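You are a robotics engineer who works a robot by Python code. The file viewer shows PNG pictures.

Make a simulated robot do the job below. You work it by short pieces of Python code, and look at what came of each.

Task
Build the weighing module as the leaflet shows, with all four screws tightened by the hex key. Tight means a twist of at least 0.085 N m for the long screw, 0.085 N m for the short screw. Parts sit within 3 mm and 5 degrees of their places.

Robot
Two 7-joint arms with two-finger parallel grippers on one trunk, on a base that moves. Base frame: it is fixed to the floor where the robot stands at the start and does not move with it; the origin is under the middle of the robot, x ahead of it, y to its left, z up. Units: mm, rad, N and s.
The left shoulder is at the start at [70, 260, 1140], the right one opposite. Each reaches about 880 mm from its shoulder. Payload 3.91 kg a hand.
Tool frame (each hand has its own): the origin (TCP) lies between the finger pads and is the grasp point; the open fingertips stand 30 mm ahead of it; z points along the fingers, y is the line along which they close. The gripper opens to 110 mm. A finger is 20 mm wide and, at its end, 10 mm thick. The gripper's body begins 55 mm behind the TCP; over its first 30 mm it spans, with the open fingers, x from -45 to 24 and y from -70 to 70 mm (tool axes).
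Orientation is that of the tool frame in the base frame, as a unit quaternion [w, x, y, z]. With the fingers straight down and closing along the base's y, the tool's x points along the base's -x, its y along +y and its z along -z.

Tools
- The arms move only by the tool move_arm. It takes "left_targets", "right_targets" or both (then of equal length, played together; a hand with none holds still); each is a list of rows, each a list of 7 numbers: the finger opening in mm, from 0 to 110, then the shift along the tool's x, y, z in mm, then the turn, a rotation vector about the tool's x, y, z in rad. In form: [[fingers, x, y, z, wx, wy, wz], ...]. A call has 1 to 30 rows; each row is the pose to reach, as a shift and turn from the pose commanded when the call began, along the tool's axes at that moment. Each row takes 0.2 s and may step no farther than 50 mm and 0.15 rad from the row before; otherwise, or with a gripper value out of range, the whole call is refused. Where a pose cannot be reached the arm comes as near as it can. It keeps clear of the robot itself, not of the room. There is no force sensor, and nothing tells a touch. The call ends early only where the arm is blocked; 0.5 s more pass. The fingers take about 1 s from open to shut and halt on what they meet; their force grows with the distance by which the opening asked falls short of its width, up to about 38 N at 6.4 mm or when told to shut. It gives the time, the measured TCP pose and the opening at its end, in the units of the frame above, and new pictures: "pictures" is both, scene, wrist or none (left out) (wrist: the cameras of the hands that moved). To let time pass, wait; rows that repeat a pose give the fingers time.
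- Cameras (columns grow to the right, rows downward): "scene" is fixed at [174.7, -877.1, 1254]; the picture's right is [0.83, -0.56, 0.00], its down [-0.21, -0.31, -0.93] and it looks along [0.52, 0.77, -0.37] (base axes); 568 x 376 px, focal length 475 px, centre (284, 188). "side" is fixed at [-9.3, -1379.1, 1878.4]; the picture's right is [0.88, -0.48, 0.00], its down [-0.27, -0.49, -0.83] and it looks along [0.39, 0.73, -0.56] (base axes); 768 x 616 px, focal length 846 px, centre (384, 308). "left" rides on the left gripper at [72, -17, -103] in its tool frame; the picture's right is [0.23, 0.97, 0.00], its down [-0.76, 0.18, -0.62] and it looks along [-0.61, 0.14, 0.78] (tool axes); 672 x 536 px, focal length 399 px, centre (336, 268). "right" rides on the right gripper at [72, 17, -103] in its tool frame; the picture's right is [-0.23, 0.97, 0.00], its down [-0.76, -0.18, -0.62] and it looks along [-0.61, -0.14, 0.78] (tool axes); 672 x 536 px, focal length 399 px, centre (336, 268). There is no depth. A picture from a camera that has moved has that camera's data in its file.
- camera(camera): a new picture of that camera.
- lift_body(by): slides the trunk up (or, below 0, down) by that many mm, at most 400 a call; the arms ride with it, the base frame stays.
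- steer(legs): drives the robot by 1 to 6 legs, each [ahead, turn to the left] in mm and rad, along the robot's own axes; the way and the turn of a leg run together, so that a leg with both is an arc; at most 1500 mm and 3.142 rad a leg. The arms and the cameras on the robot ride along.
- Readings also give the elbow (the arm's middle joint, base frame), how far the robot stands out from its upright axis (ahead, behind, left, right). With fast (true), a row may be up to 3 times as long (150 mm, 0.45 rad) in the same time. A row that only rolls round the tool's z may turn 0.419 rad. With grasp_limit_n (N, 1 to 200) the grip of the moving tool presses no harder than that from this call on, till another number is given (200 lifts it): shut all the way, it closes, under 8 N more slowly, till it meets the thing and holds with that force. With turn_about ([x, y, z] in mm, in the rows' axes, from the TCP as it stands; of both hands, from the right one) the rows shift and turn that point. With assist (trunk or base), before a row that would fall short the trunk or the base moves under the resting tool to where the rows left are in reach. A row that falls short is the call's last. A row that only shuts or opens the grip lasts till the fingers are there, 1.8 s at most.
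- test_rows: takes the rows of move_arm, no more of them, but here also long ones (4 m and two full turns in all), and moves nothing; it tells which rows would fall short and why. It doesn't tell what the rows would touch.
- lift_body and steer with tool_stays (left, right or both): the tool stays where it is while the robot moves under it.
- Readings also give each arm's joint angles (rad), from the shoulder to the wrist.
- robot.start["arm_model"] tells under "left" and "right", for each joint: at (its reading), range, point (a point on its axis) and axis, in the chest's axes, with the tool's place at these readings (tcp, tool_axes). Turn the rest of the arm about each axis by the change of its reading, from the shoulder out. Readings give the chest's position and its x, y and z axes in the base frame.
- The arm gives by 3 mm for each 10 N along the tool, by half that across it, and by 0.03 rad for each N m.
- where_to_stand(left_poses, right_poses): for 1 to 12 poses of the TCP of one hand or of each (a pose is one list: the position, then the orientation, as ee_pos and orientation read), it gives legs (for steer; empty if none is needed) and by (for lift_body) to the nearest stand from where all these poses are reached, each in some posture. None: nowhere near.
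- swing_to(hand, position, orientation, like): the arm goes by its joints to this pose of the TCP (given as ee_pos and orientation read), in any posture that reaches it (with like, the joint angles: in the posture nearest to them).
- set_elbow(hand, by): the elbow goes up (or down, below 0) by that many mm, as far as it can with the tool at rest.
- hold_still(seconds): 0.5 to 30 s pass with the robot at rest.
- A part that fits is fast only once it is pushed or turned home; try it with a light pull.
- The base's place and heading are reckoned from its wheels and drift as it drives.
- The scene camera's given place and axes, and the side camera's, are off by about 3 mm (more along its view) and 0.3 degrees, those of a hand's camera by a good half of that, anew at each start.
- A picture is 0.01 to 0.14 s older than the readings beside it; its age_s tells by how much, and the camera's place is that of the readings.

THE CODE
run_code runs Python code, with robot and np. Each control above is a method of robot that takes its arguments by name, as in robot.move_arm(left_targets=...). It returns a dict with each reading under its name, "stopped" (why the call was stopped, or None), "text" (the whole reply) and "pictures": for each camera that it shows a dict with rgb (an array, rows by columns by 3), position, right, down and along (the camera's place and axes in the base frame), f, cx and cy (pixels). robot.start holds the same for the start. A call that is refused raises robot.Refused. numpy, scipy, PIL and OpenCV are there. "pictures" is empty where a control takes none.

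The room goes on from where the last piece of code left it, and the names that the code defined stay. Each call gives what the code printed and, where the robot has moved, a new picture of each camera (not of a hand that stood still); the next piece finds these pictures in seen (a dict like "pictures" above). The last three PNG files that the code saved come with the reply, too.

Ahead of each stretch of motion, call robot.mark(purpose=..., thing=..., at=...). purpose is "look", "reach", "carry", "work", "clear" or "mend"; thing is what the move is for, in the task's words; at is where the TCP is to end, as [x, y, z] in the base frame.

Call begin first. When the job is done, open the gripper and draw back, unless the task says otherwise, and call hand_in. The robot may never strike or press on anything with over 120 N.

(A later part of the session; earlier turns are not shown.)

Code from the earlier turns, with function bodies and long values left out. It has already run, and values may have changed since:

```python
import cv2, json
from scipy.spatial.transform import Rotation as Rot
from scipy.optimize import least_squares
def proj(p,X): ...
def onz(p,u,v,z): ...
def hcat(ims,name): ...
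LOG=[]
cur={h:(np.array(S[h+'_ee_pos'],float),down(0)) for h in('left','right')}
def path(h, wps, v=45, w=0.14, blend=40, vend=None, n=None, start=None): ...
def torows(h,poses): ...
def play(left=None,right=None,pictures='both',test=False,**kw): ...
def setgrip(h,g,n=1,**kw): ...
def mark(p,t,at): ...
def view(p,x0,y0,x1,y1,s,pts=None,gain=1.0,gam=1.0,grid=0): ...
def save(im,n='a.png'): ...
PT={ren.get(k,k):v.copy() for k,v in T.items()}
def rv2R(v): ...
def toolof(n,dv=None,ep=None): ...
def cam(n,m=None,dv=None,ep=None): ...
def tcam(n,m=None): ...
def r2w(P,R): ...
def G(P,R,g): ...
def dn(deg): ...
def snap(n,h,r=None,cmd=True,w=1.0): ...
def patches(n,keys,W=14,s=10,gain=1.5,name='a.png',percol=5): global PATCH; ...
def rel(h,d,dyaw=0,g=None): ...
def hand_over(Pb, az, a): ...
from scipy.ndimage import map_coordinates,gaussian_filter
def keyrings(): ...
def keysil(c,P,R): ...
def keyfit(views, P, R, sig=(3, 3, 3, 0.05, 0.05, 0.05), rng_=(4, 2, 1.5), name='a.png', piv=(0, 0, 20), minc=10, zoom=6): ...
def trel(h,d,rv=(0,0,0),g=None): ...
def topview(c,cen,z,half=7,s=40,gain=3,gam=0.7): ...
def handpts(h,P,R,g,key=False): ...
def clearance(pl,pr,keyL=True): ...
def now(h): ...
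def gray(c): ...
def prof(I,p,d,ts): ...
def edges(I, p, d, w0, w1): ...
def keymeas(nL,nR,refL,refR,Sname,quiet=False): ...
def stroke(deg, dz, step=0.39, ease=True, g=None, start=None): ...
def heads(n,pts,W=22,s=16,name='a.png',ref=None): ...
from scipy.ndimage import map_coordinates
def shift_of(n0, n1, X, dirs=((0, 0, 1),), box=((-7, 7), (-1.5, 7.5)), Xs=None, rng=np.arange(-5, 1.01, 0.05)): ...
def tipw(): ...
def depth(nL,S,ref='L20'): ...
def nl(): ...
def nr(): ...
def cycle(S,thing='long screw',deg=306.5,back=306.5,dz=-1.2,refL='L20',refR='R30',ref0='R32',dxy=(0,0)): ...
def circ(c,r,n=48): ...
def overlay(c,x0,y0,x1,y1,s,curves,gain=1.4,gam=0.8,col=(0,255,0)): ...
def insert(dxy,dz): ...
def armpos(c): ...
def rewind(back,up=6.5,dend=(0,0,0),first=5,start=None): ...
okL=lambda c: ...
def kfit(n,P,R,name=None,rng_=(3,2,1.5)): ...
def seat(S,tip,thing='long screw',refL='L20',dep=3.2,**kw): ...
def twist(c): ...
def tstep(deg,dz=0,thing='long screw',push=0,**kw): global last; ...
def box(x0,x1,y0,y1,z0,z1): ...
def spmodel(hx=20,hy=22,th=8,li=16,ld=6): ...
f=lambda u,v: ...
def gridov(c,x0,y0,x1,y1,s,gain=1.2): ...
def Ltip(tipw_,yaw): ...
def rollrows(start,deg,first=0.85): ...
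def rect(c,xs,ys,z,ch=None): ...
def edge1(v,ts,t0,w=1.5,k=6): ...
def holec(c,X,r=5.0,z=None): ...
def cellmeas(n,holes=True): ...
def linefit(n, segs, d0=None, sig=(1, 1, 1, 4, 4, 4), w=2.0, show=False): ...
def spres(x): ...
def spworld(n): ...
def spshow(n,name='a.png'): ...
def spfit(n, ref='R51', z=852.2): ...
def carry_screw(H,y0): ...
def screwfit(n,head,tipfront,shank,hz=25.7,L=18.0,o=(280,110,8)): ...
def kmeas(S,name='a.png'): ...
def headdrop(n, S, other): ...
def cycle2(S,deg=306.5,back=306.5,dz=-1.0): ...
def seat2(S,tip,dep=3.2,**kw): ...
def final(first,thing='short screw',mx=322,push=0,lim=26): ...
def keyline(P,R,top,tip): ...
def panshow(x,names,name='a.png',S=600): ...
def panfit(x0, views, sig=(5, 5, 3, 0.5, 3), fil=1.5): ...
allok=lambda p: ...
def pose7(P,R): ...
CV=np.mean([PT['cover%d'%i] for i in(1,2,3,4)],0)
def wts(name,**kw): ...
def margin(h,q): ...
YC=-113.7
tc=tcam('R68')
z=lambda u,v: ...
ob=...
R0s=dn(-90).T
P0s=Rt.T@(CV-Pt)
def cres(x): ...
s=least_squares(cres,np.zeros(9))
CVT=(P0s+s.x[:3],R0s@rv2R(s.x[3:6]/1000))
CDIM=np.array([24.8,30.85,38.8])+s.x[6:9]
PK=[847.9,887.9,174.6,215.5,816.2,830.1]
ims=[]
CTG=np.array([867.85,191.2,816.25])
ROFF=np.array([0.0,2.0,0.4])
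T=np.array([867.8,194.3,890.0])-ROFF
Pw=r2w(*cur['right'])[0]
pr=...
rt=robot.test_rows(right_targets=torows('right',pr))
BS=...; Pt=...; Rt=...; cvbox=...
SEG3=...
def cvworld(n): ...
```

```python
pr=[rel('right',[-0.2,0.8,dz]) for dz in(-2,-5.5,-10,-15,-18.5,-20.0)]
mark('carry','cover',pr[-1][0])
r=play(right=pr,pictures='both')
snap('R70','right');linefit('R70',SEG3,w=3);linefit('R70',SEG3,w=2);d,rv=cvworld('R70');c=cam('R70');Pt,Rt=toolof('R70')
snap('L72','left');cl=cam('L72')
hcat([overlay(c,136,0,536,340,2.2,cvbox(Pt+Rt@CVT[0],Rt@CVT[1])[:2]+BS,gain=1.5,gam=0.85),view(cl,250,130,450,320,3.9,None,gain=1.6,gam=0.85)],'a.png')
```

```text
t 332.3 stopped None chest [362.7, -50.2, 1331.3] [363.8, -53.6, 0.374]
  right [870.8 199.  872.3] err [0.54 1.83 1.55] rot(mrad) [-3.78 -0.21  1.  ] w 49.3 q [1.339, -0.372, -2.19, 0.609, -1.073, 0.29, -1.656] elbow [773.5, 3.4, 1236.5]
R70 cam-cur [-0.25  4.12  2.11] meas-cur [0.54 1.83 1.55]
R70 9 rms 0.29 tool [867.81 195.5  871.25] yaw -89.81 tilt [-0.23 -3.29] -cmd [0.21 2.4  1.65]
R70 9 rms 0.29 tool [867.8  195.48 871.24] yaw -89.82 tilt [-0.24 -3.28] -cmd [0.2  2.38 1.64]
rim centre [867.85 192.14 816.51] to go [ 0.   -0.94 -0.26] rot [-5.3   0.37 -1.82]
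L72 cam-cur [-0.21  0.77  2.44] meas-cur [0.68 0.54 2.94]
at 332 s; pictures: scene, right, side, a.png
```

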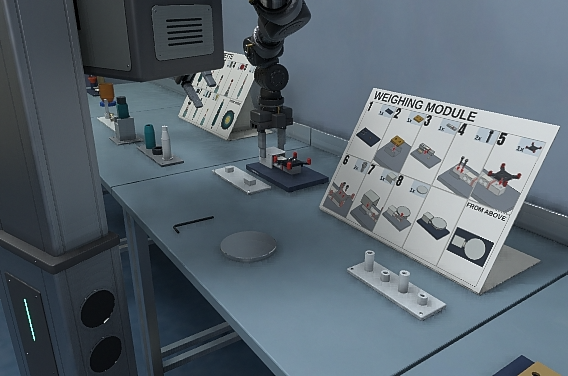

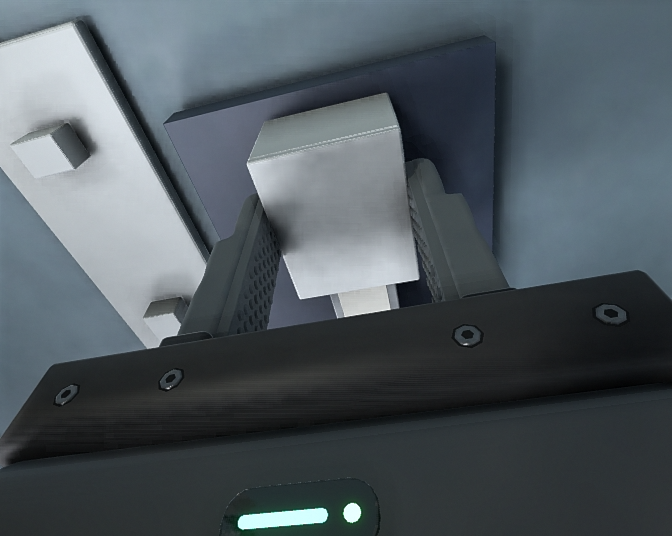

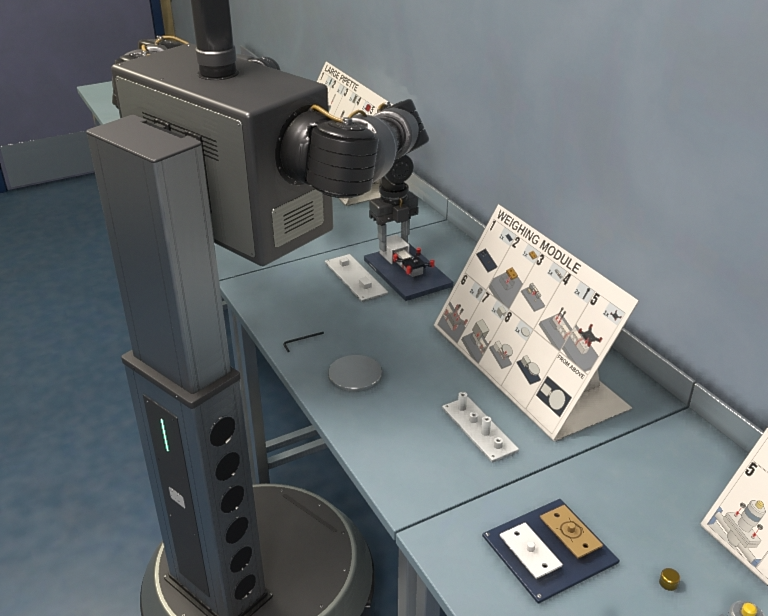

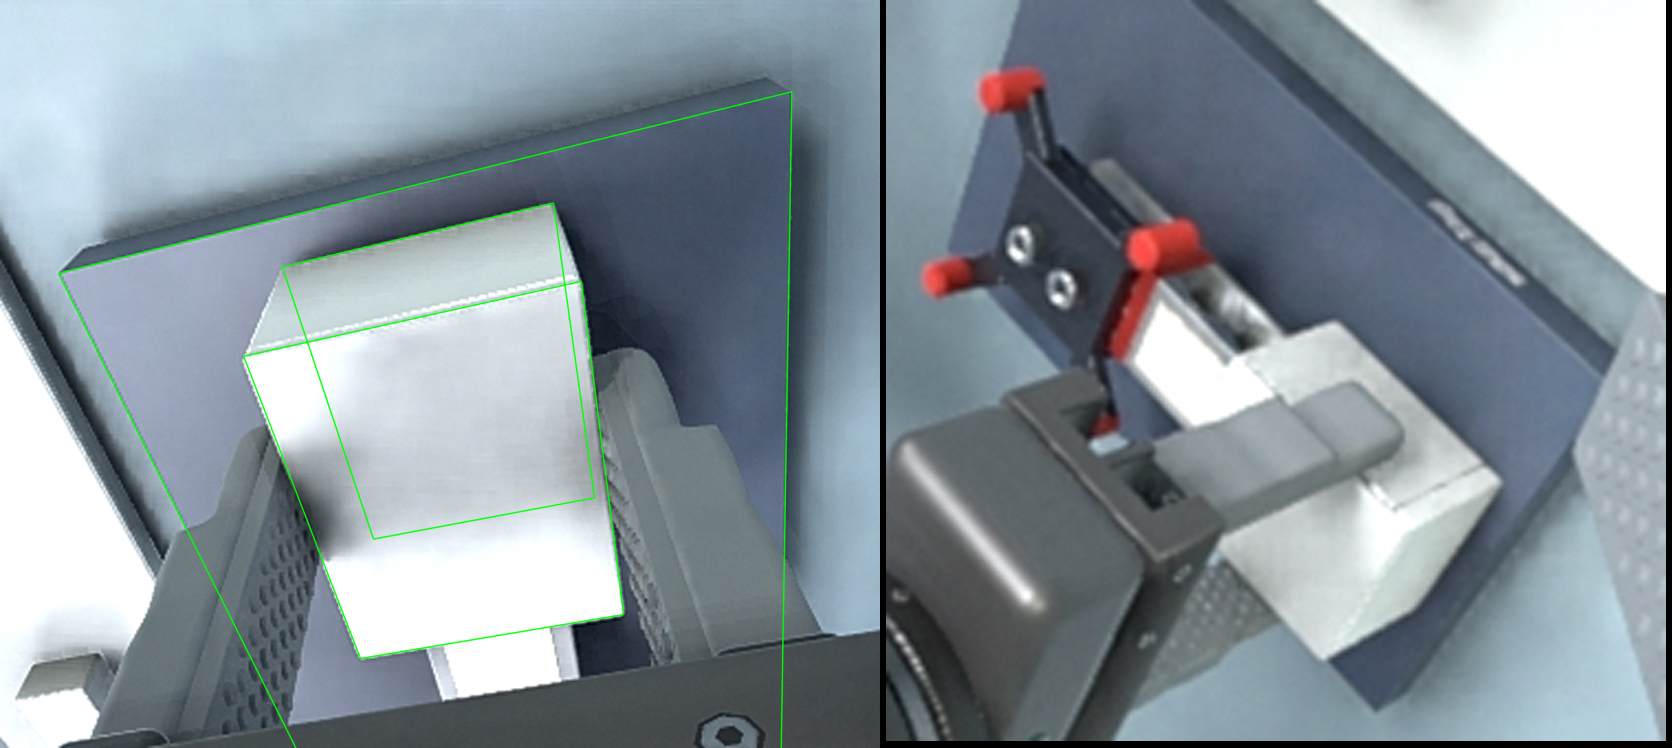

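```python
sc_l=[r_['pictures']['scene']['rgb'].astype(float) for r_ in LOG if 'scene' in r_.get('pictures',{})]
def avg(name,k=8): return np.mean([robot.camera(camera=name)['pictures'][name]['rgb'].astype(float) for i in range(k)],0)
IMs={'scene':avg('scene',6).mean(-1),'side':avg('side',6).mean(-1)}
CN={'scene':np.array([[335+672/5.5,160+368/5.5],[335+876/5.5,160+459/5.5],[335+811/5.5,160+590/5.5],[335+613/5.5,160+490/5.5]]),
    'side':np.array([[460+(1531-1051)/5.5,310+364/5.5],[460+(1665-1051)/5.5,310+480/5.5],[460+(1603-1051)/5.5,310+588/5.5],[460+(1470-1051)/5.5,310+464/5.5]])}
Lb,Wb=209.,129.3;ims=[]
for nm in IMs:
    I=IMs[nm];cn=CN[nm];lo=(cn.min(0)-3).astype(int);hi=(cn.max(0)+4).astype(int);S_=4
    U,Vv=np.meshgrid(lo[0]+(np.arange((hi[0]-lo[0])*S_)+.5)/S_,lo[1]+(np.arange((hi[1]-lo[1])*S_)+.5)/S_)
    sg=lambda t:1/(1+np.exp(-np.clip(t/0.5,-30,30)))
    def synth(x):
        H=cv2.getPerspectiveTransform(np.float32((cn+x[:8].reshape(4,2)-lo)*1),np.float32([[0,0],[Lb,0],[Lb,Wb],[0,Wb]])).astype(float)
        src=cn+x[:8].reshape(4,2)-lo;dst=np.array([[0,0],[Lb,0],[Lb,Wb],[0,Wb]]);A=[];b=[]
        for (u,v),(X,Y) in zip(src,dst): A+=[[u,v,1,0,0,0,-u*X,-v*X],[0,0,0,u,v,1,-u*Y,-v*Y]];b+=[X,Y]
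        h=np.linalg.solve(np.array(A),np.array(b));u=U-lo[0];v=Vv-lo[1];w=h[6]*u+h[7]*v+1;X=(h[0]*u+h[1]*v+h[2])/w;Y=(h[3]*u+h[4]*v+h[5])/w
        a0,a1,cw,cy,px,pr_,py,bg,dk,lt,ce,bl,sh=x[8:]
        base=sg(X)*sg(Lb-X)*sg(Y)*sg(Wb-Y);img=bg+(dk-bg)*base
        m=sg(X-40)*sg(130-X)*sg(15-np.abs(Y-cy));img=img+(ce-img)*m
        m=sg(X-a0)*sg(a1-X)*sg(cw-np.abs(Y-cy));img=img+(lt-img)*m
        m=sg(pr_-np.hypot(X-px,Y-py));img=img+(lt-img)*m
        g1=gaussian_filter(img,abs(bl)*S_);img=g1+sh*(g1-gaussian_filter(g1,1.2*S_))
        ok=((X>-10)&(X<Lb+10)&(Y>-10)&(Y<Wb+10))
        f=lambda a:a.reshape(hi[1]-lo[1],S_,hi[0]-lo[0],S_).mean((1,3));return f(img),f(ok.astype(float))>0.9
    T_=I[lo[1]:hi[1],lo[0]:hi[0]];x0=np.r_[np.zeros(8),8,69,24.7,64.6,134,55,64.6,T_.max()-8,T_.min()+8,np.percentile(T_,60),150,0.4,0.2];ok0=synth(x0)[1]
    s=least_squares(lambda x:(synth(x)[0]-T_)[ok0],x0,diff_step=None,x_scale=np.r_[np.ones(8)*.2,np.ones(7),np.ones(4)*5,.1,.1])
    print(nm,'cover from/to',s.x[8:10].round(1),'half width',s.x[10].round(1),'cy',s.x[11].round(1),'pan',s.x[12:15].round(1),'blur',s.x[-2:].round(2),'rms',np.sqrt(np.mean(s.fun**2)).round(1))
    a0,a1=s.x[8:10];print('   cover centre y',round(231.05-(a0+a1)/2,1),'length',round(a1-a0,1),'pan y',round(231.05-s.x[12],1))
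```

```text
scene cover from/to [ 9.2 67.8] half width 24.0 cy 64.9 pan [134.2  52.6  64.8] blur [-0.01  0.7 ] rms 11.4
   cover centre y 192.5 length 58.5 pan y 96.9
side cover from/to [ 7.7 68.9] half width 25.1 cy 65.0 pan [135.   54.   64.8] blur [0.44 0.51] rms 6.0
   cover centre y 192.7 length 61.3 pan y 96.1
at 332 s; pictures: none, as the robot has not moved
```

```python
mark('clear','cover',cur['right'][0])
r=setgrip('right',62,pictures='none')
Pw=r2w(*cur['right'])[0];PC=np.array([581.5,-161.5,0])
PRE=PC+[29,-0.8,848]
pr=path('right',[G(Pw+[0,-2,38],dn(-90),62),G([785,70,908],dn(-72),85),G([690,-95,882],dn(-32),110),G(PRE+[4,4,12],dn(0),110),G(PRE,dn(0),110)],v=38,w=0.135,blend=22)
print(len(pr),np.round([r2w(p,R)[0] for p,R,g in pr],0).astype(int).tolist(),min(clearance([now('left')],pr,keyL=False)))
rt=robot.test_rows(right_targets=torows('right',pr));print(rt['text'])
if 'every row' in rt['text']:
    mark('reach','pan',pr[-1][0])
    r=play(right=pr,pictures='both')
    snap('R71','right');snap('L73','left');c=cam('R71')
    save(overlay(c,36,0,636,360,2.4,[circ(PC+[0,0,z_],55,96) for z_ in(800,808.5)],gain=1.5,gam=0.85),'a.png')
```

```text
t 333.3 stopped None chest [364.1, -49.5, 1331.9] [363.7, -53.6, 0.374]
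  right [870.  197.8 870.6] err [-0.26  0.63 -0.15] rot(mrad) [-6.6  -0.22 -0.42] w 62.1 q [1.337, -0.368, -2.187, 0.616, -1.072, 0.283, -1.655] elbow [773.2, 2.0, 1235.5]
16 [[868, 192, 890], [857, 176, 908], [836, 145, 908], [815, 113, 908], [793, 82, 908], [774, 51, 905], [756, 19, 900], [737, -14, 895], [718, -46, 890], [700, -78, 885], [682, -102, 880], [664, -117, 874], [645, -132, 869], [627, -148, 864], [614, -159, 857], [611, -162, 848]] 67
every row is in reach
t 337.0 stopped None chest [363.3, -51.1, 1333.6] [363.7, -53.6, 0.374]
  right [ 617.  -161.1  850.2] err [ 1.18 -0.97  1.34] rot(mrad) [-0.96  3.8   2.51] w 110.3 q [1.164, 0.209, -2.375, 2.365, -1.189, -0.899, -2.208] elbow [854.7, -197.6, 1164.2]
R71 cam-cur [-0.64  1.12  0.66] meas-cur [ 1.18 -0.97  1.34]
L73 cam-cur [0.44 0.5  2.29] meas-cur [1.38 0.14 2.74]
at 337 s; pictures: scene, right, side, a.png
```

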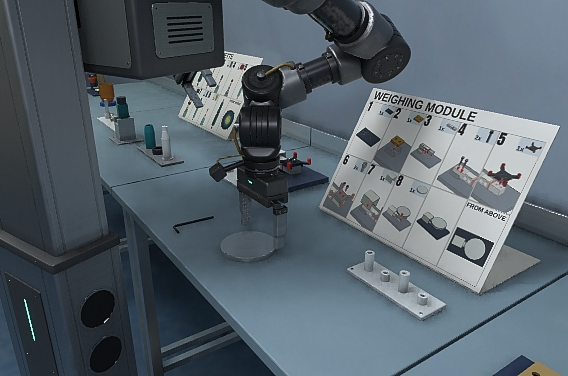

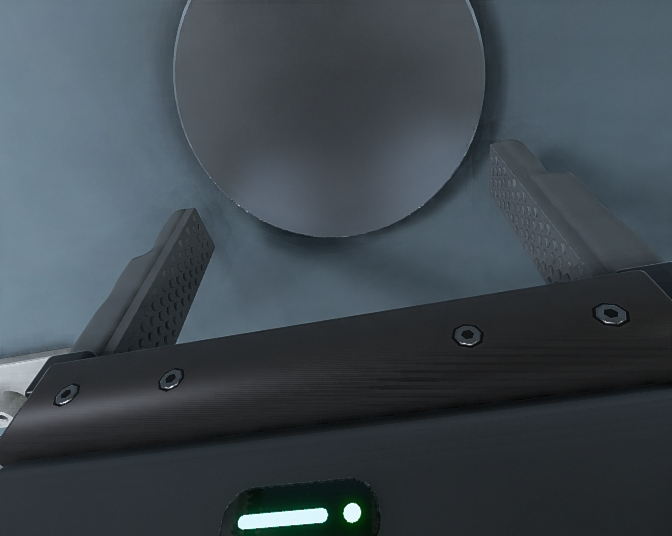

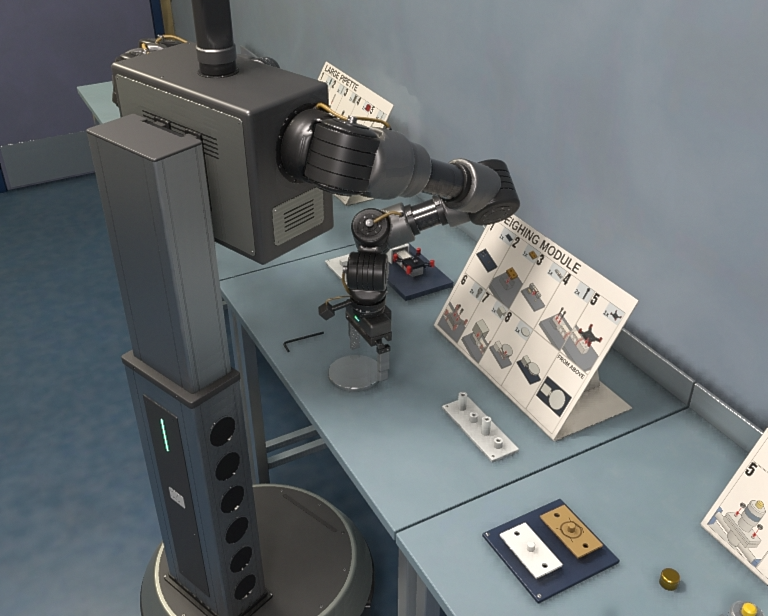

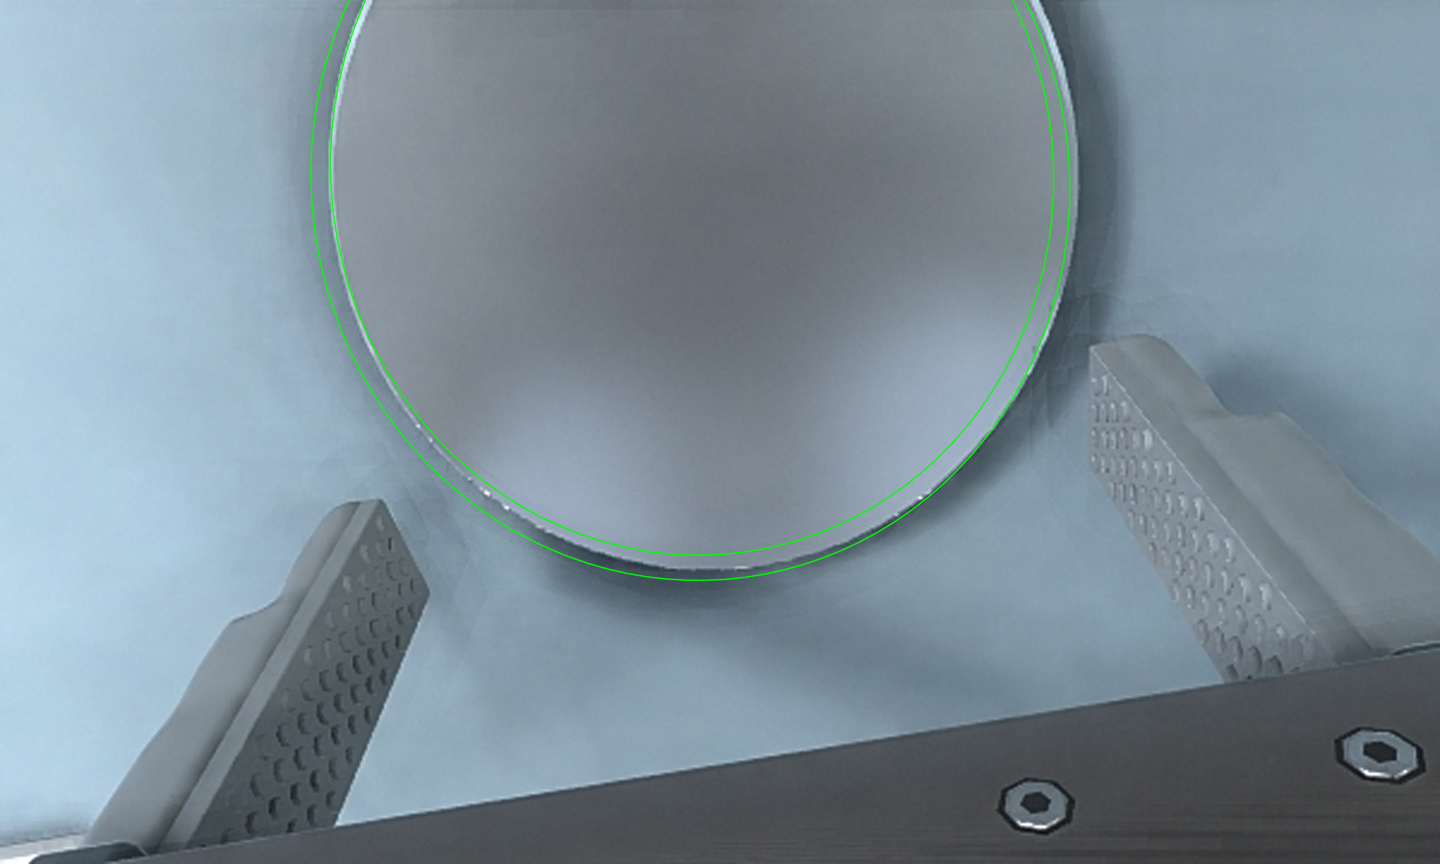

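```python
def rimfit(c,C0,r0,z,rng=range(0,360,3),w=7,ok=lambda p:True,fixr=None,axis=np.eye(3),feat=None):
    im=cv2.GaussianBlur(c['rgb'].astype(np.float32),(0,0),0.6)
    F=(im[...,1]-im[...,0])/(im.sum(-1)+10) if feat is None else feat(im)
    x=np.array([C0[0],C0[1],r0],float)
    for w_ in(w,3):
        P=[]
        for a in np.radians(list(rng)):
            e=np.array([np.cos(a),np.sin(a),0]);X=np.array([x[0],x[1],z])+x[2]*e;p=proj(c,X);n=proj(c,X+e)-p;n/=np.linalg.norm(n)
            if not(w_+2<p[0]<669-w_ and w_+2<p[1]<530 and ok(p)):continue
            ts=np.arange(-w_,w_+.01,.1);pr=map_coordinates(F,[p[1]+ts*n[1]-.5,p[0]+ts*n[0]-.5],order=1);g=pr[15:]-pr[:-15];i=g.argmax()
            if 0<i<len(g)-1: P.append(onz(c,*(p+(ts[i]+0.75)*n),z)[:2])
        P=np.array(P)
        s=least_squares(lambda y:np.r_[np.linalg.norm(P-y[:2],axis=1)-y[2],0 if fixr is None else 30*(y[2]-fixr)],x,loss='soft_l1',f_scale=0.3);x=s.x
    print('rim',x.round(2),len(P),'rms',np.sqrt(np.mean(s.fun**2)).round(2));return x
c=cam('R71');Pt,Rt=toolof('R71');print(Pt)
for z_ in(806,807.5,809): x=rimfit(c,[580,-159],54,z_)
x=rimfit(c,[580,-159],54,807.5)
print('centre in tool',Rt.T@(np.array([x[0],x[1],807.5])-Pt))
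hcat([overlay(c,150,0,250,200,4,[circ([x[0],x[1],807.5],x[2],120)],gain=1.6,gam=0.85),overlay(c,420,0,520,200,4,[circ([x[0],x[1],807.5],x[2],120)],gain=1.6,gam=0.85),view(cam('L73'),250,130,450,320,4.2,None,gain=1.6,gam=0.85)],'a.png')
# the pan's height from the low fixed camera and from the right camera at the key
hcat([overlay(cam('R66'),0,230,190,370,5,[circ([x[0],x[1],z_],x[2]+0.3,120) for z_ in(800,808)],gain=1.6,gam=0.85),overlay(cam('R67'),0,0,110,110,6.3,[circ([x[0],x[1],z_],x[2]+0.3,120) for z_ in(800,808)],gain=1.6,gam=0.85)],'b.png')
```

```text
[ 610.68 -162.25  848.67]
rim [ 581.35 -159.58   54.98] 84 rms 0.14
rim [ 580.92 -159.46   54.43] 84 rms 0.14
rim [ 580.47 -159.32   53.87] 84 rms 0.14
rim [ 580.92 -159.46   54.43] 84 rms 0.14
centre in tool [29.64  2.86 41.25]
at 337 s; pictures: a.png, b.png
```

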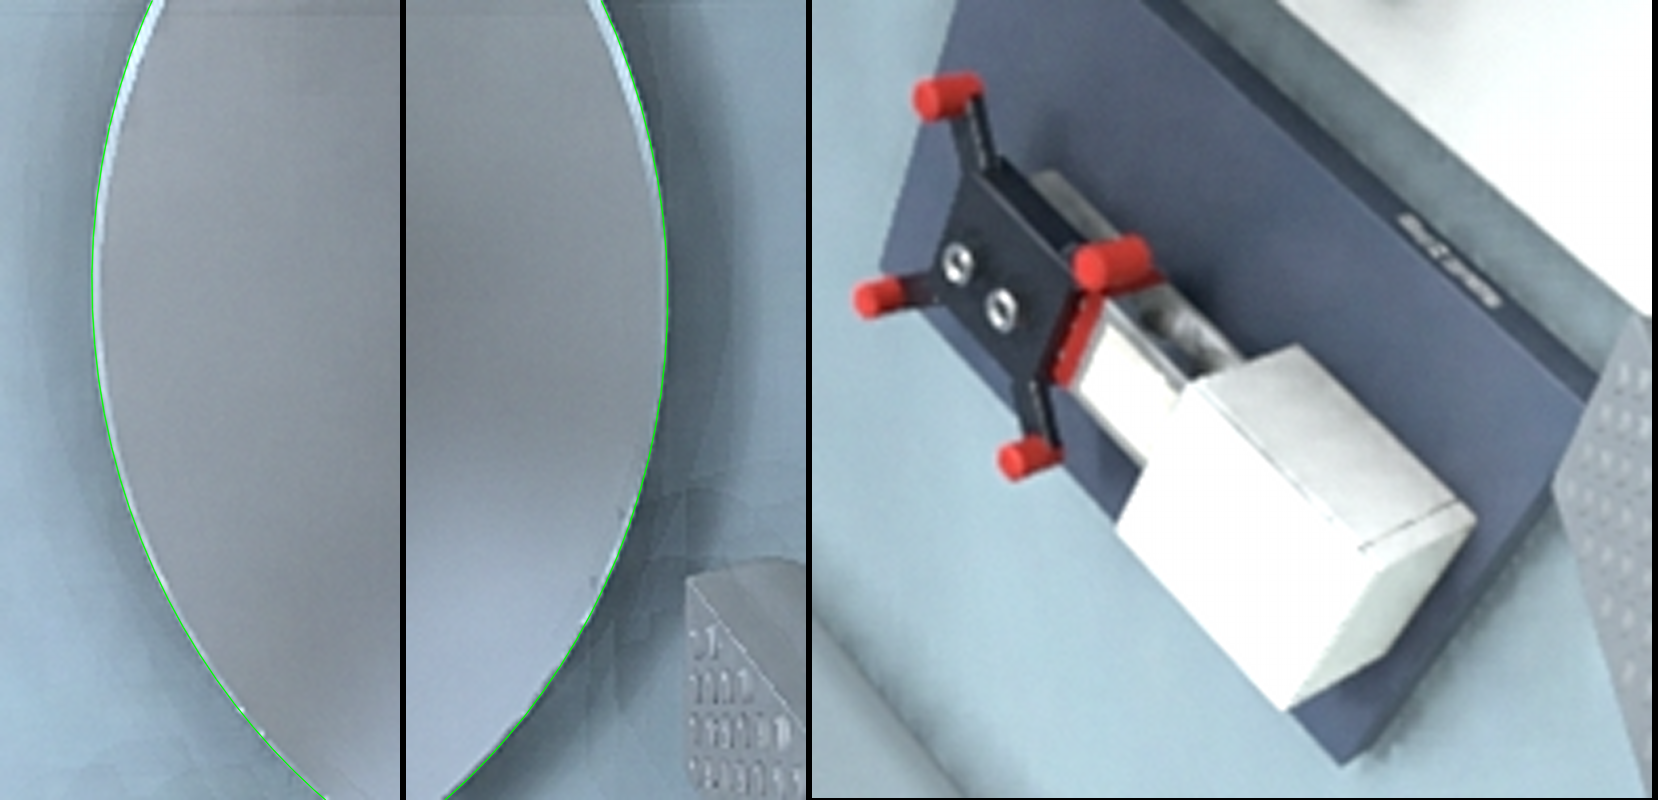

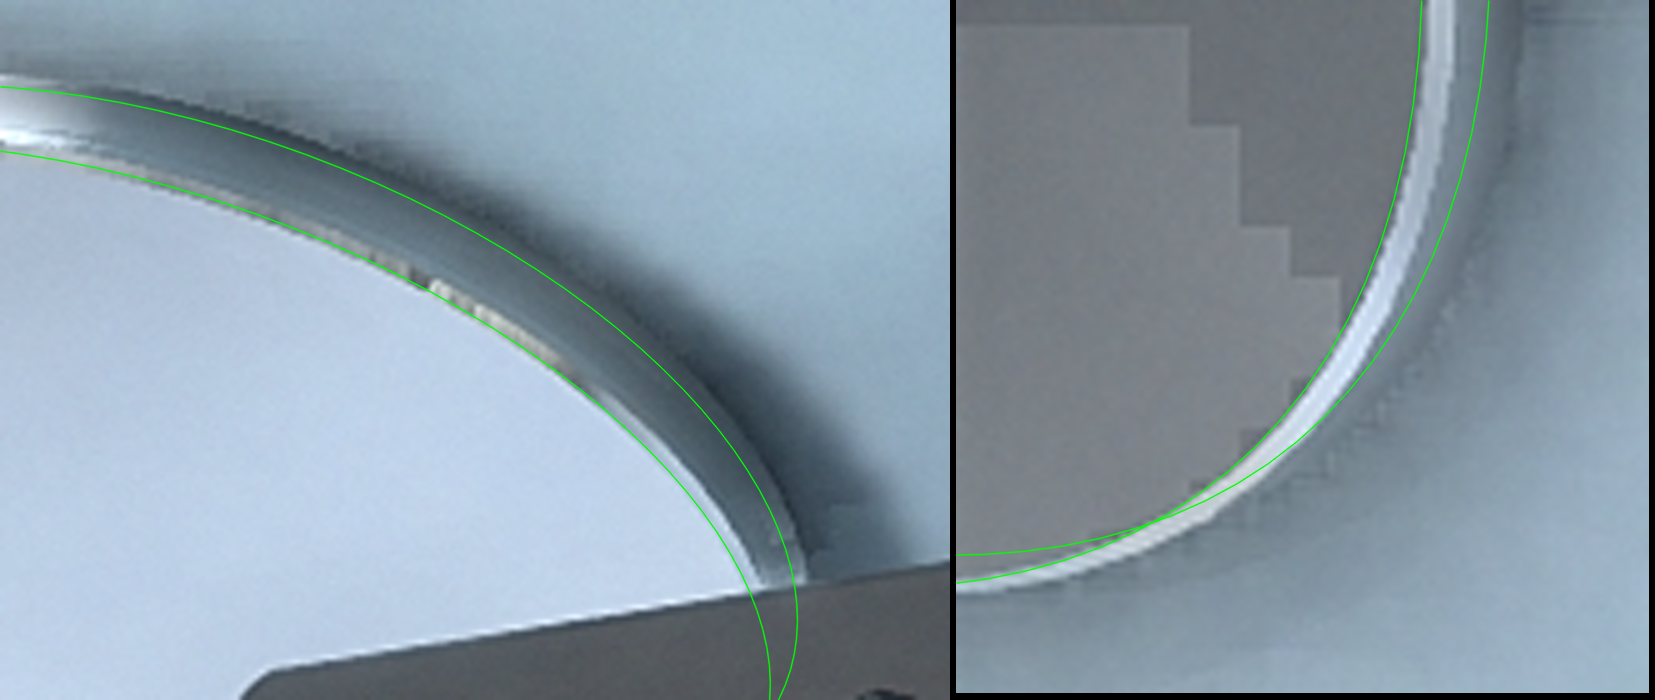

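```python
PC=np.array([581.35,-159.58,0]);d=np.array([PC[0]+22.3,PC[1],830.6])-Pt;print(d)
pr=[rel('right',[-0.5,d[1]*0.8,-4]),rel('right',[-1,d[1],-11]),rel('right',[-2,d[1],d[2]+1.5]),rel('right',[d[0]*0.75,d[1],d[2]]),rel('right',d)]
mark('reach','pan',pr[-1][0])
r=play(right=pr,pictures='wrist')
snap('R72','right');c=cam('R72');Pt,Rt=toolof('R72');print(Pt)
x=rimfit(c,PC,55,806,ok=lambda p:True);print('centre in tool',Rt.T@(np.array([x[0],x[1],806])-Pt))
hcat([view(c,120,130,240,270,6,None,gain=1.7,gam=0.85),view(c,440,80,560,220,6,None,gain=1.7,gam=0.85)],'a.png')
```

```text
[ -7.03   2.67 -18.07]
t 338.4 stopped None chest [362.5, -48.7, 1334.8] [363.7, -53.6, 0.374]
  right [ 609.3 -156.   832.4] err [0.53 1.49 1.6 ] rot(mrad) [-2.96  3.79  0.51] w 110.3 q [1.114, 0.218, -2.365, 2.304, -1.164, -0.915, -2.274] elbow [848.0, -208.4, 1147.7]
R72 cam-cur [0.28 1.35 2.13] meas-cur [0.53 1.49 1.6 ]
[ 603.75 -158.68  831.18]
rim [ 581.73 -160.25   55.38] 92 rms 0.18
centre in tool [21.96 -1.52 25.23]
at 338 s; pictures: scene, right, side, a.png
```

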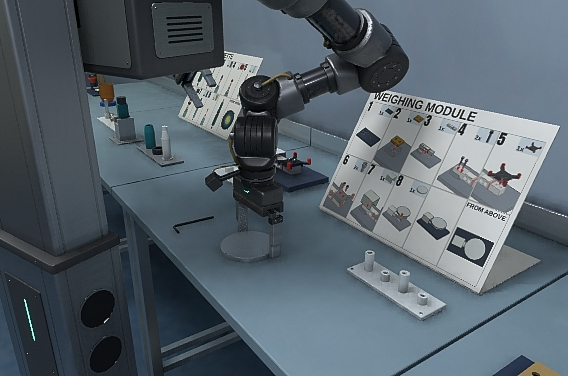

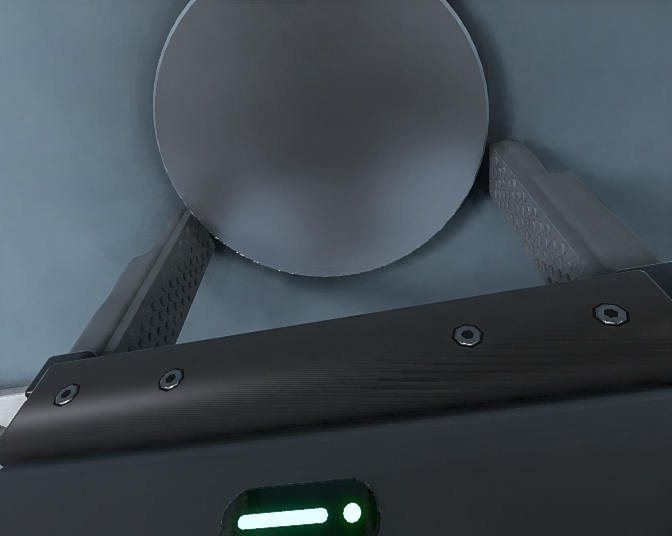

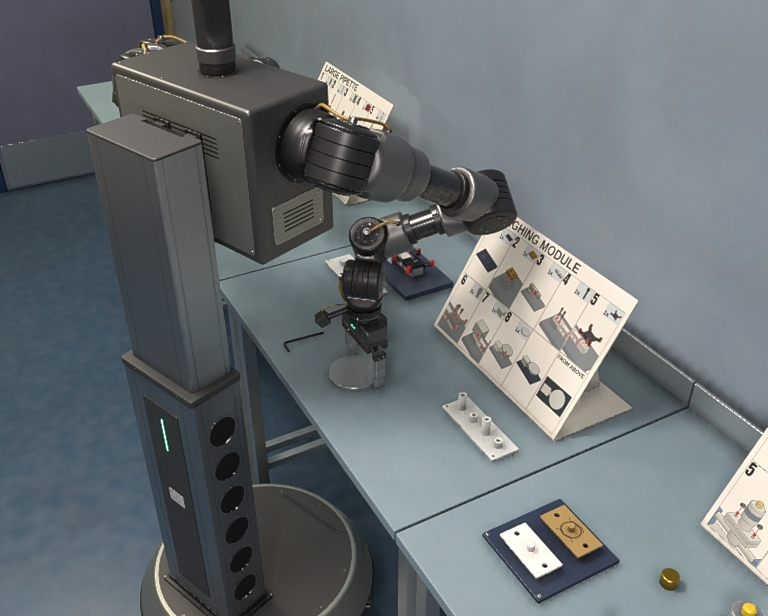

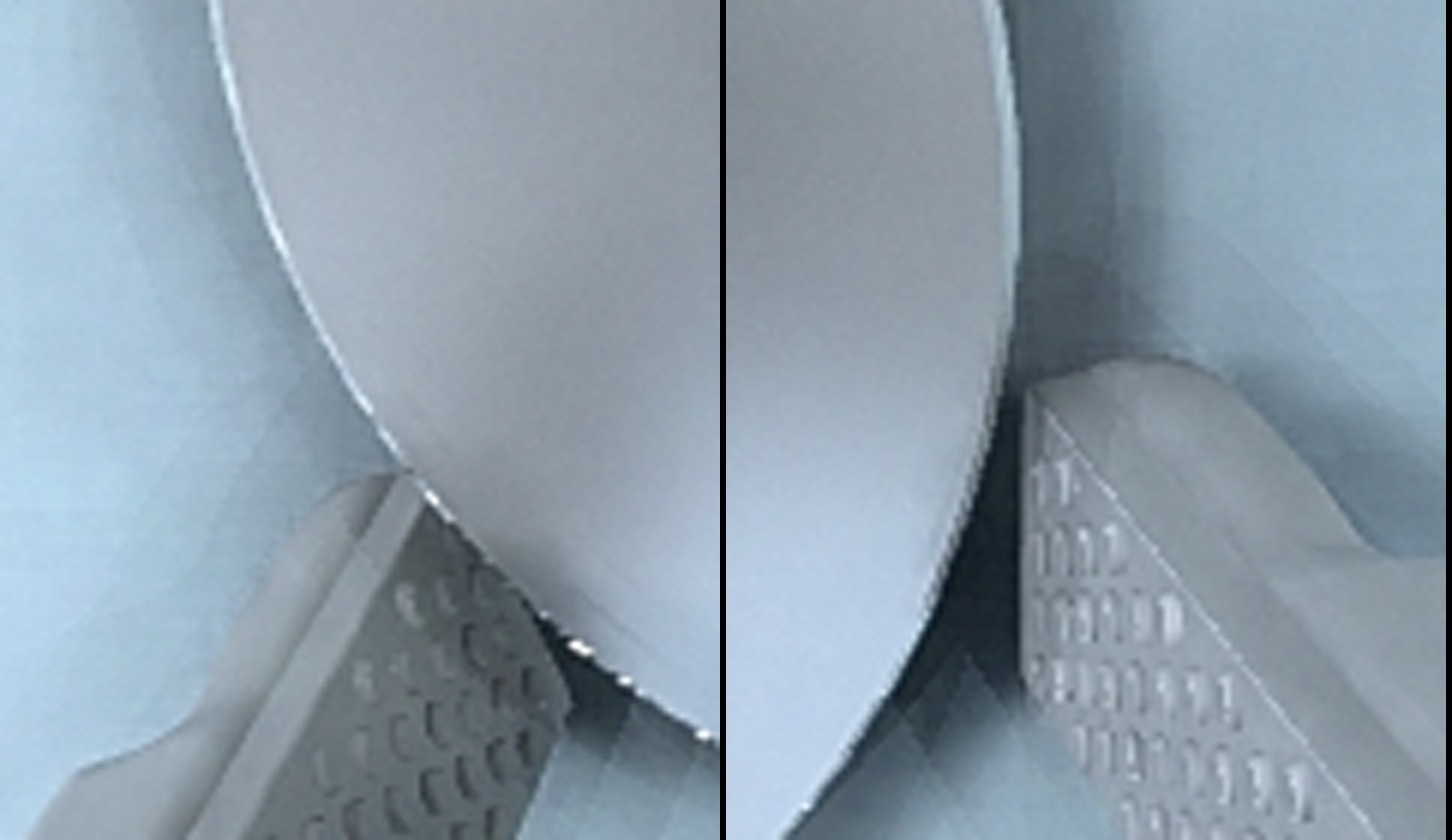

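```python
mark('reach','pan',cur['right'][0])
r=play(right=[rel('right',[0,-0.6,0],g=106),rel('right',[0,-0.6,0],g=0)],pictures='wrist')
snap('R73','right');c=cam('R73');Pt,Rt=toolof('R73');print(Pt)
x=rimfit(c,PC,55,806);print('centre in tool',Rt.T@(np.array([x[0],x[1],806])-Pt))
hcat([view(c,120,130,240,270,5,None,gain=1.7,gam=0.85),view(c,440,80,560,220,5,None,gain=1.7,gam=0.85)],'a.png')
```

```text
t 339.5 stopped None chest [362.4, -48.8, 1334.8] [363.7, -53.6, 0.374]
  right [ 610.2 -156.2  831.2] err [1.43 1.89 0.4 ] rot(mrad) [-2.96  3.79  0.51] w 105.8 q [1.112, 0.218, -2.367, 2.304, -1.164, -0.916, -2.272] elbow [848.0, -208.4, 1147.7]
R73 cam-cur [0.11 1.34 2.07] meas-cur [1.43 1.89 0.4 ]
[ 603.99 -159.15  830.76]
rim [ 581.75 -159.76   55.21] 91 rms 0.18
centre in tool [22.19 -0.56 24.81]
at 340 s; pictures: scene, right, side, a.png
```

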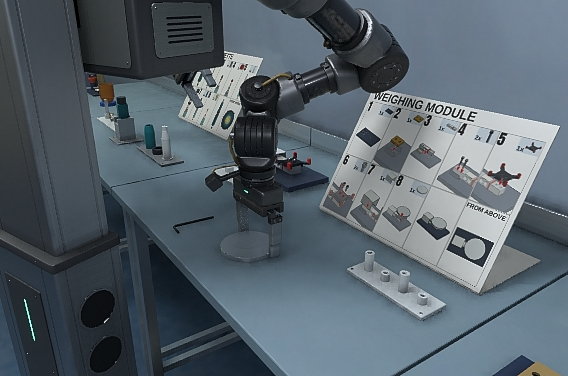

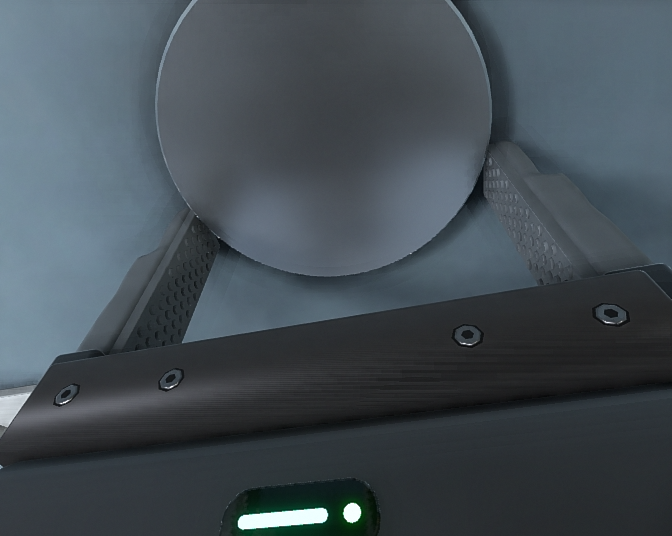

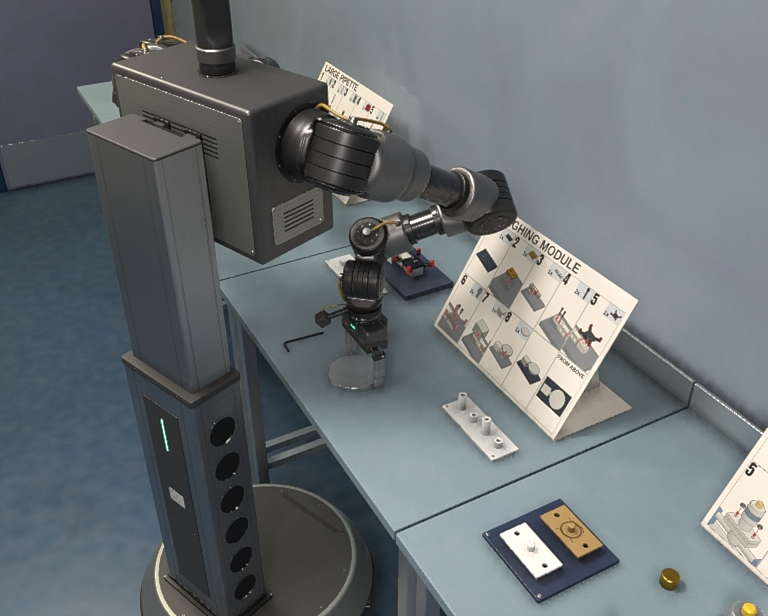

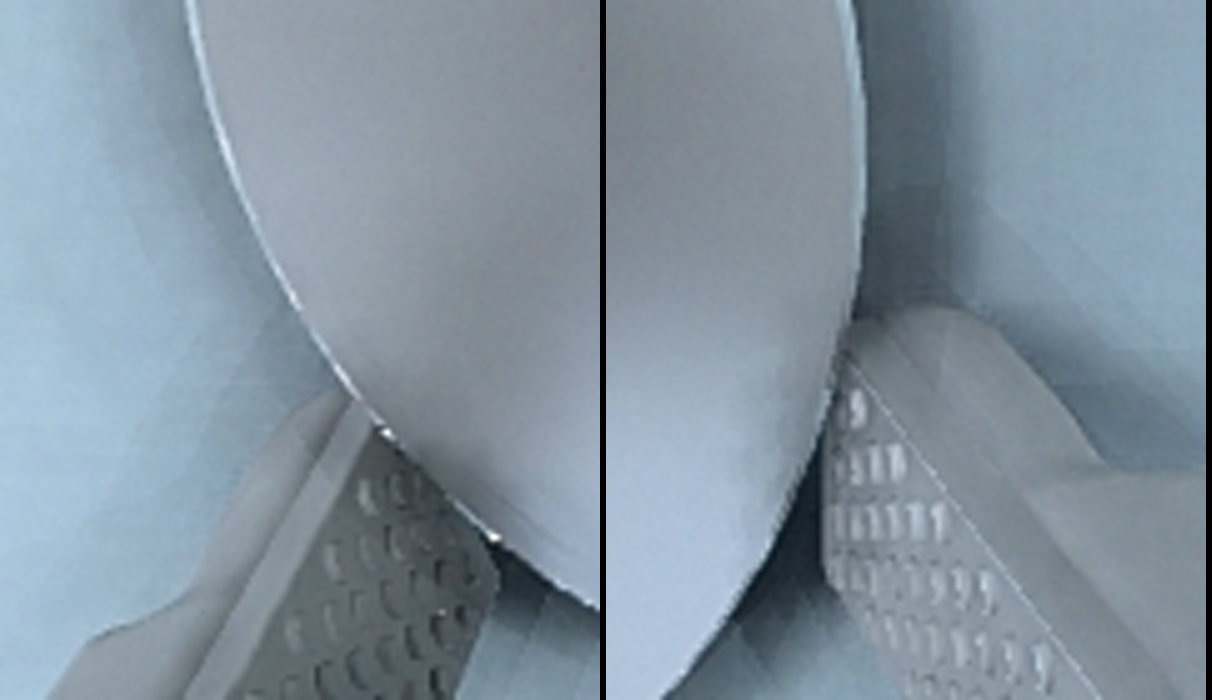

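```python
def paninhand(n,x0=(22.2,-0.56,24.3,0,0)):
    tc=tcam(n);im=cv2.GaussianBlur(tc['rgb'].astype(np.float32),(0,0),0.6);x=np.array(x0,float)
    def ring(x,a):
        R=rv2R(np.array([x[3],x[4],0])/1000);piv=np.array([10,0,27.]);return piv+(x[:3]-piv+55*np.c_[np.cos(a),np.sin(a),0*a])@R.T
    a=np.radians(np.arange(0,360,3))
    for w_ in(6,2.5):
        Q=proj(tc,ring(x,a));Q2=proj(tc,ring(x,a+0.01));P=[];A=[];N=[];cen=Q.mean(0)
        for ai,p,p2 in zip(a,Q,Q2):
            t=(p2-p)/np.linalg.norm(p2-p);n_=np.array([t[1],-t[0]]);n_=n_ if n_@(p-cen)>0 else -n_
            if not(w_+2<p[0]<669-w_ and w_+2<p[1]<530):continue
            ts=np.arange(-w_,w_+.01,.1);pr=np.stack([map_coordinates(im[...,k],[p[1]+ts*n_[1]-.5,p[0]+ts*n_[0]-.5],order=1) for k in range(3)],1)
            F=(pr[:,2]-pr[:,0])/(pr.sum(1)+10)+(pr[:,1]-pr[:,0])/(pr.sum(1)+10);g=F[15:]-F[:-15];i=g.argmax()
            if 0<i<len(g)-1 and g[i]>0.015: P.append(p+(ts[i]+0.75)*n_);A.append(ai);N.append(n_)
        P,A,N=np.array(P),np.array(A),np.array(N)
        s=least_squares(lambda y:np.r_[((proj(tc,ring(y,A))-P)*N).sum(1)/0.4,(y-x0)/[5,5,1,15,40]],x,loss='soft_l1');x=s.x
    print(n,'pan in tool',x.round(2),len(P),'rms',np.sqrt(np.mean(s.fun**2)).round(2));return x,ring(x,a)
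x73,_=paninhand('R73')
pr=[rel('right',[0,0,2.5]),rel('right',[0.5,0.5,9]),rel('right',[2,2,16])]
mark('carry','pan',pr[-1][0])
r=play(right=pr,pictures='both')
snap('R74','right');x74,rg=paninhand('R74')
hcat([overlay(tcam('R74'),120,0,540,300,2.4,[rg],gain=1.5,gam=0.85),view(r['pictures']['scene'],200,200,310,280,7,None,gain=1.4,gam=0.9)],'a.png')
```

```text
R73 pan in tool [22.43 -0.38 24.28  3.16 -4.4 ] 89 rms 0.72
t 340.5 stopped None chest [362.5, -48.7, 1334.8] [363.7, -53.6, 0.374]
  right [ 611.3 -154.8  847.4] err [0.54 1.29 0.6 ] rot(mrad) [-2.96  3.79  0.51] w 105.8 q [1.152, 0.178, -2.374, 2.356, -1.211, -0.899, -2.166] elbow [853.4, -183.0, 1161.6]
R74 cam-cur [1.16 2.31 1.69] meas-cur [0.54 1.29 0.6 ]
R74 pan in tool [22.5  -0.38 24.34  4.2  -6.2 ] 89 rms 0.8
at 341 s; pictures: scene, right, side, a.png
```

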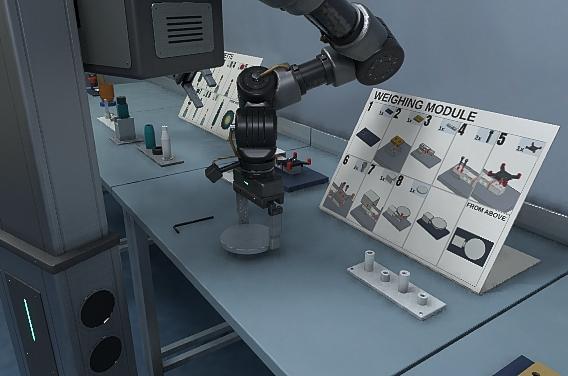

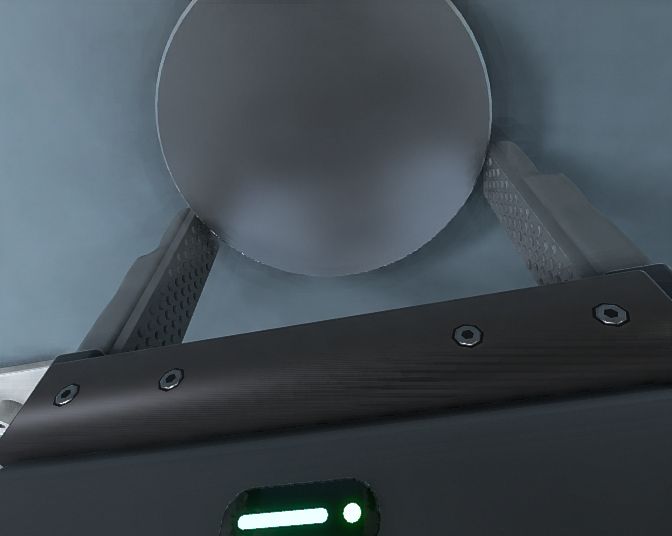

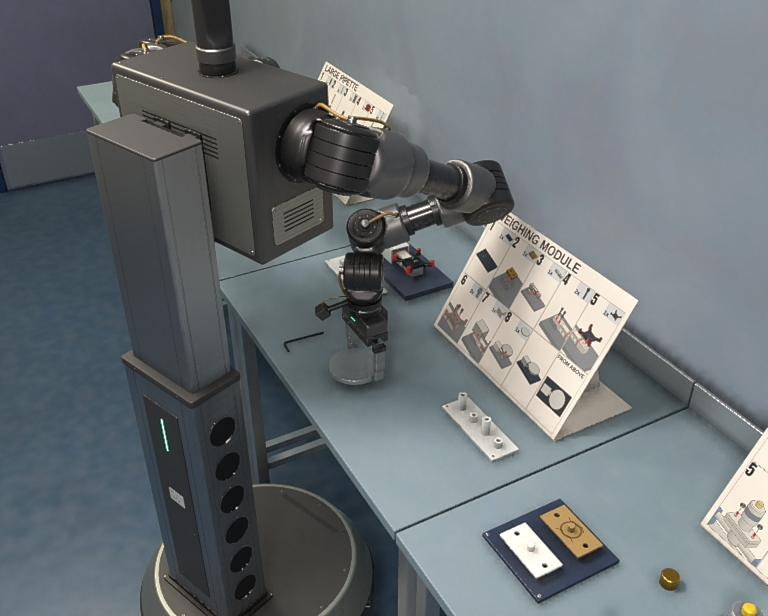

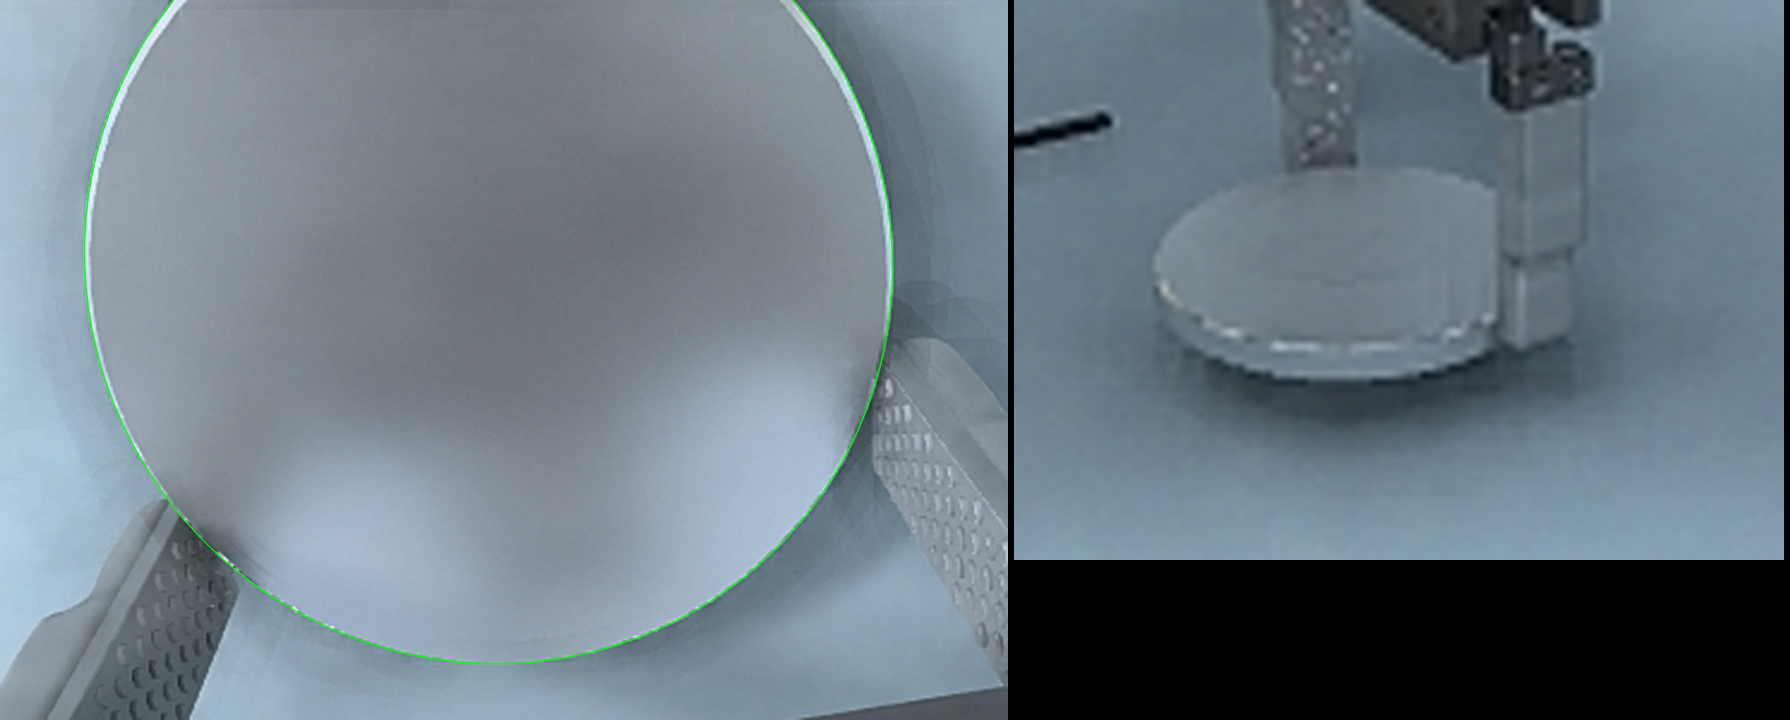

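```python
PTG=np.array([867.8,96.8]);ROFF=np.array([0.1,1.6,0.3]);T=np.array([868.18,74.3,897.0])-ROFF
pr=path('right',[G([690,-85,884],dn(-28),0),G([785,15,906],dn(-62),0),G(T+[0,0,11],dn(-90),0),G(T+[0,0,1.5],dn(-90),0)],v=28,w=0.12,blend=20)+[G(T,dn(-90),0)]
print(len(pr),np.round([r2w(p,R)[0] for p,R,g in pr],0).astype(int).tolist(),min(clearance([now('left')],pr,keyL=False)))
rt=robot.test_rows(right_targets=torows('right',pr));print(rt['text'])
if 'every row' in rt['text']:
    mark('carry','pan',pr[-1][0])
    r=play(right=pr,pictures='both')
    snap('R75','right');snap('L74','left');c=cam('R75');x75,rg=paninhand('R75',x0=tuple(x74))
    Pt,Rt=toolof('R75')
    CVB=[np.array([867.85,192.14,855.3])+m for m in box(-CDIM[0],CDIM[0],-CDIM[1],CDIM[1],-CDIM[2],0)]
    hcat([overlay(c,0,0,672,360,1.7,[Pt+rg@Rt.T]+BS,gain=1.6,gam=0.85),overlay(cam('L74'),220,90,440,320,2.7,[Pt+rg@Rt.T]+BS,gain=1.6,gam=0.85)],'a.png')
```

```text
16 [[616, -149, 851], [636, -132, 860], [656, -114, 869], [677, -96, 878], [697, -78, 886], [716, -58, 890], [735, -38, 894], [754, -18, 899], [773, 2, 903], [792, 20, 906], [813, 35, 907], [834, 49, 907], [854, 63, 907], [867, 72, 905], [868, 73, 898], [868, 73, 897]] 107
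every row is in reach
t 344.0 stopped None chest [363.2, -49.2, 1330.7] [363.7, -53.6, 0.374]
  right [871.7  77.9 897.1] err [ 0.06  1.15 -0.64] rot(mrad) [0.46 1.22 3.83] w 105.8 q [1.426, 0.087, -1.969, 1.368, -1.138, -0.059, -1.482] elbow [876.2, -133.2, 1263.2]
R75 cam-cur [1.7  0.52 1.74] meas-cur [ 0.06  1.15 -0.64]
L74 cam-cur [0.41 0.75 2.09] meas-cur [1.38 0.44 2.54]
R75 pan in tool [22.15  0.13 25.07 24.13 -5.16] 92 rms 1.15
at 344 s; pictures: scene, right, side, a.png
```

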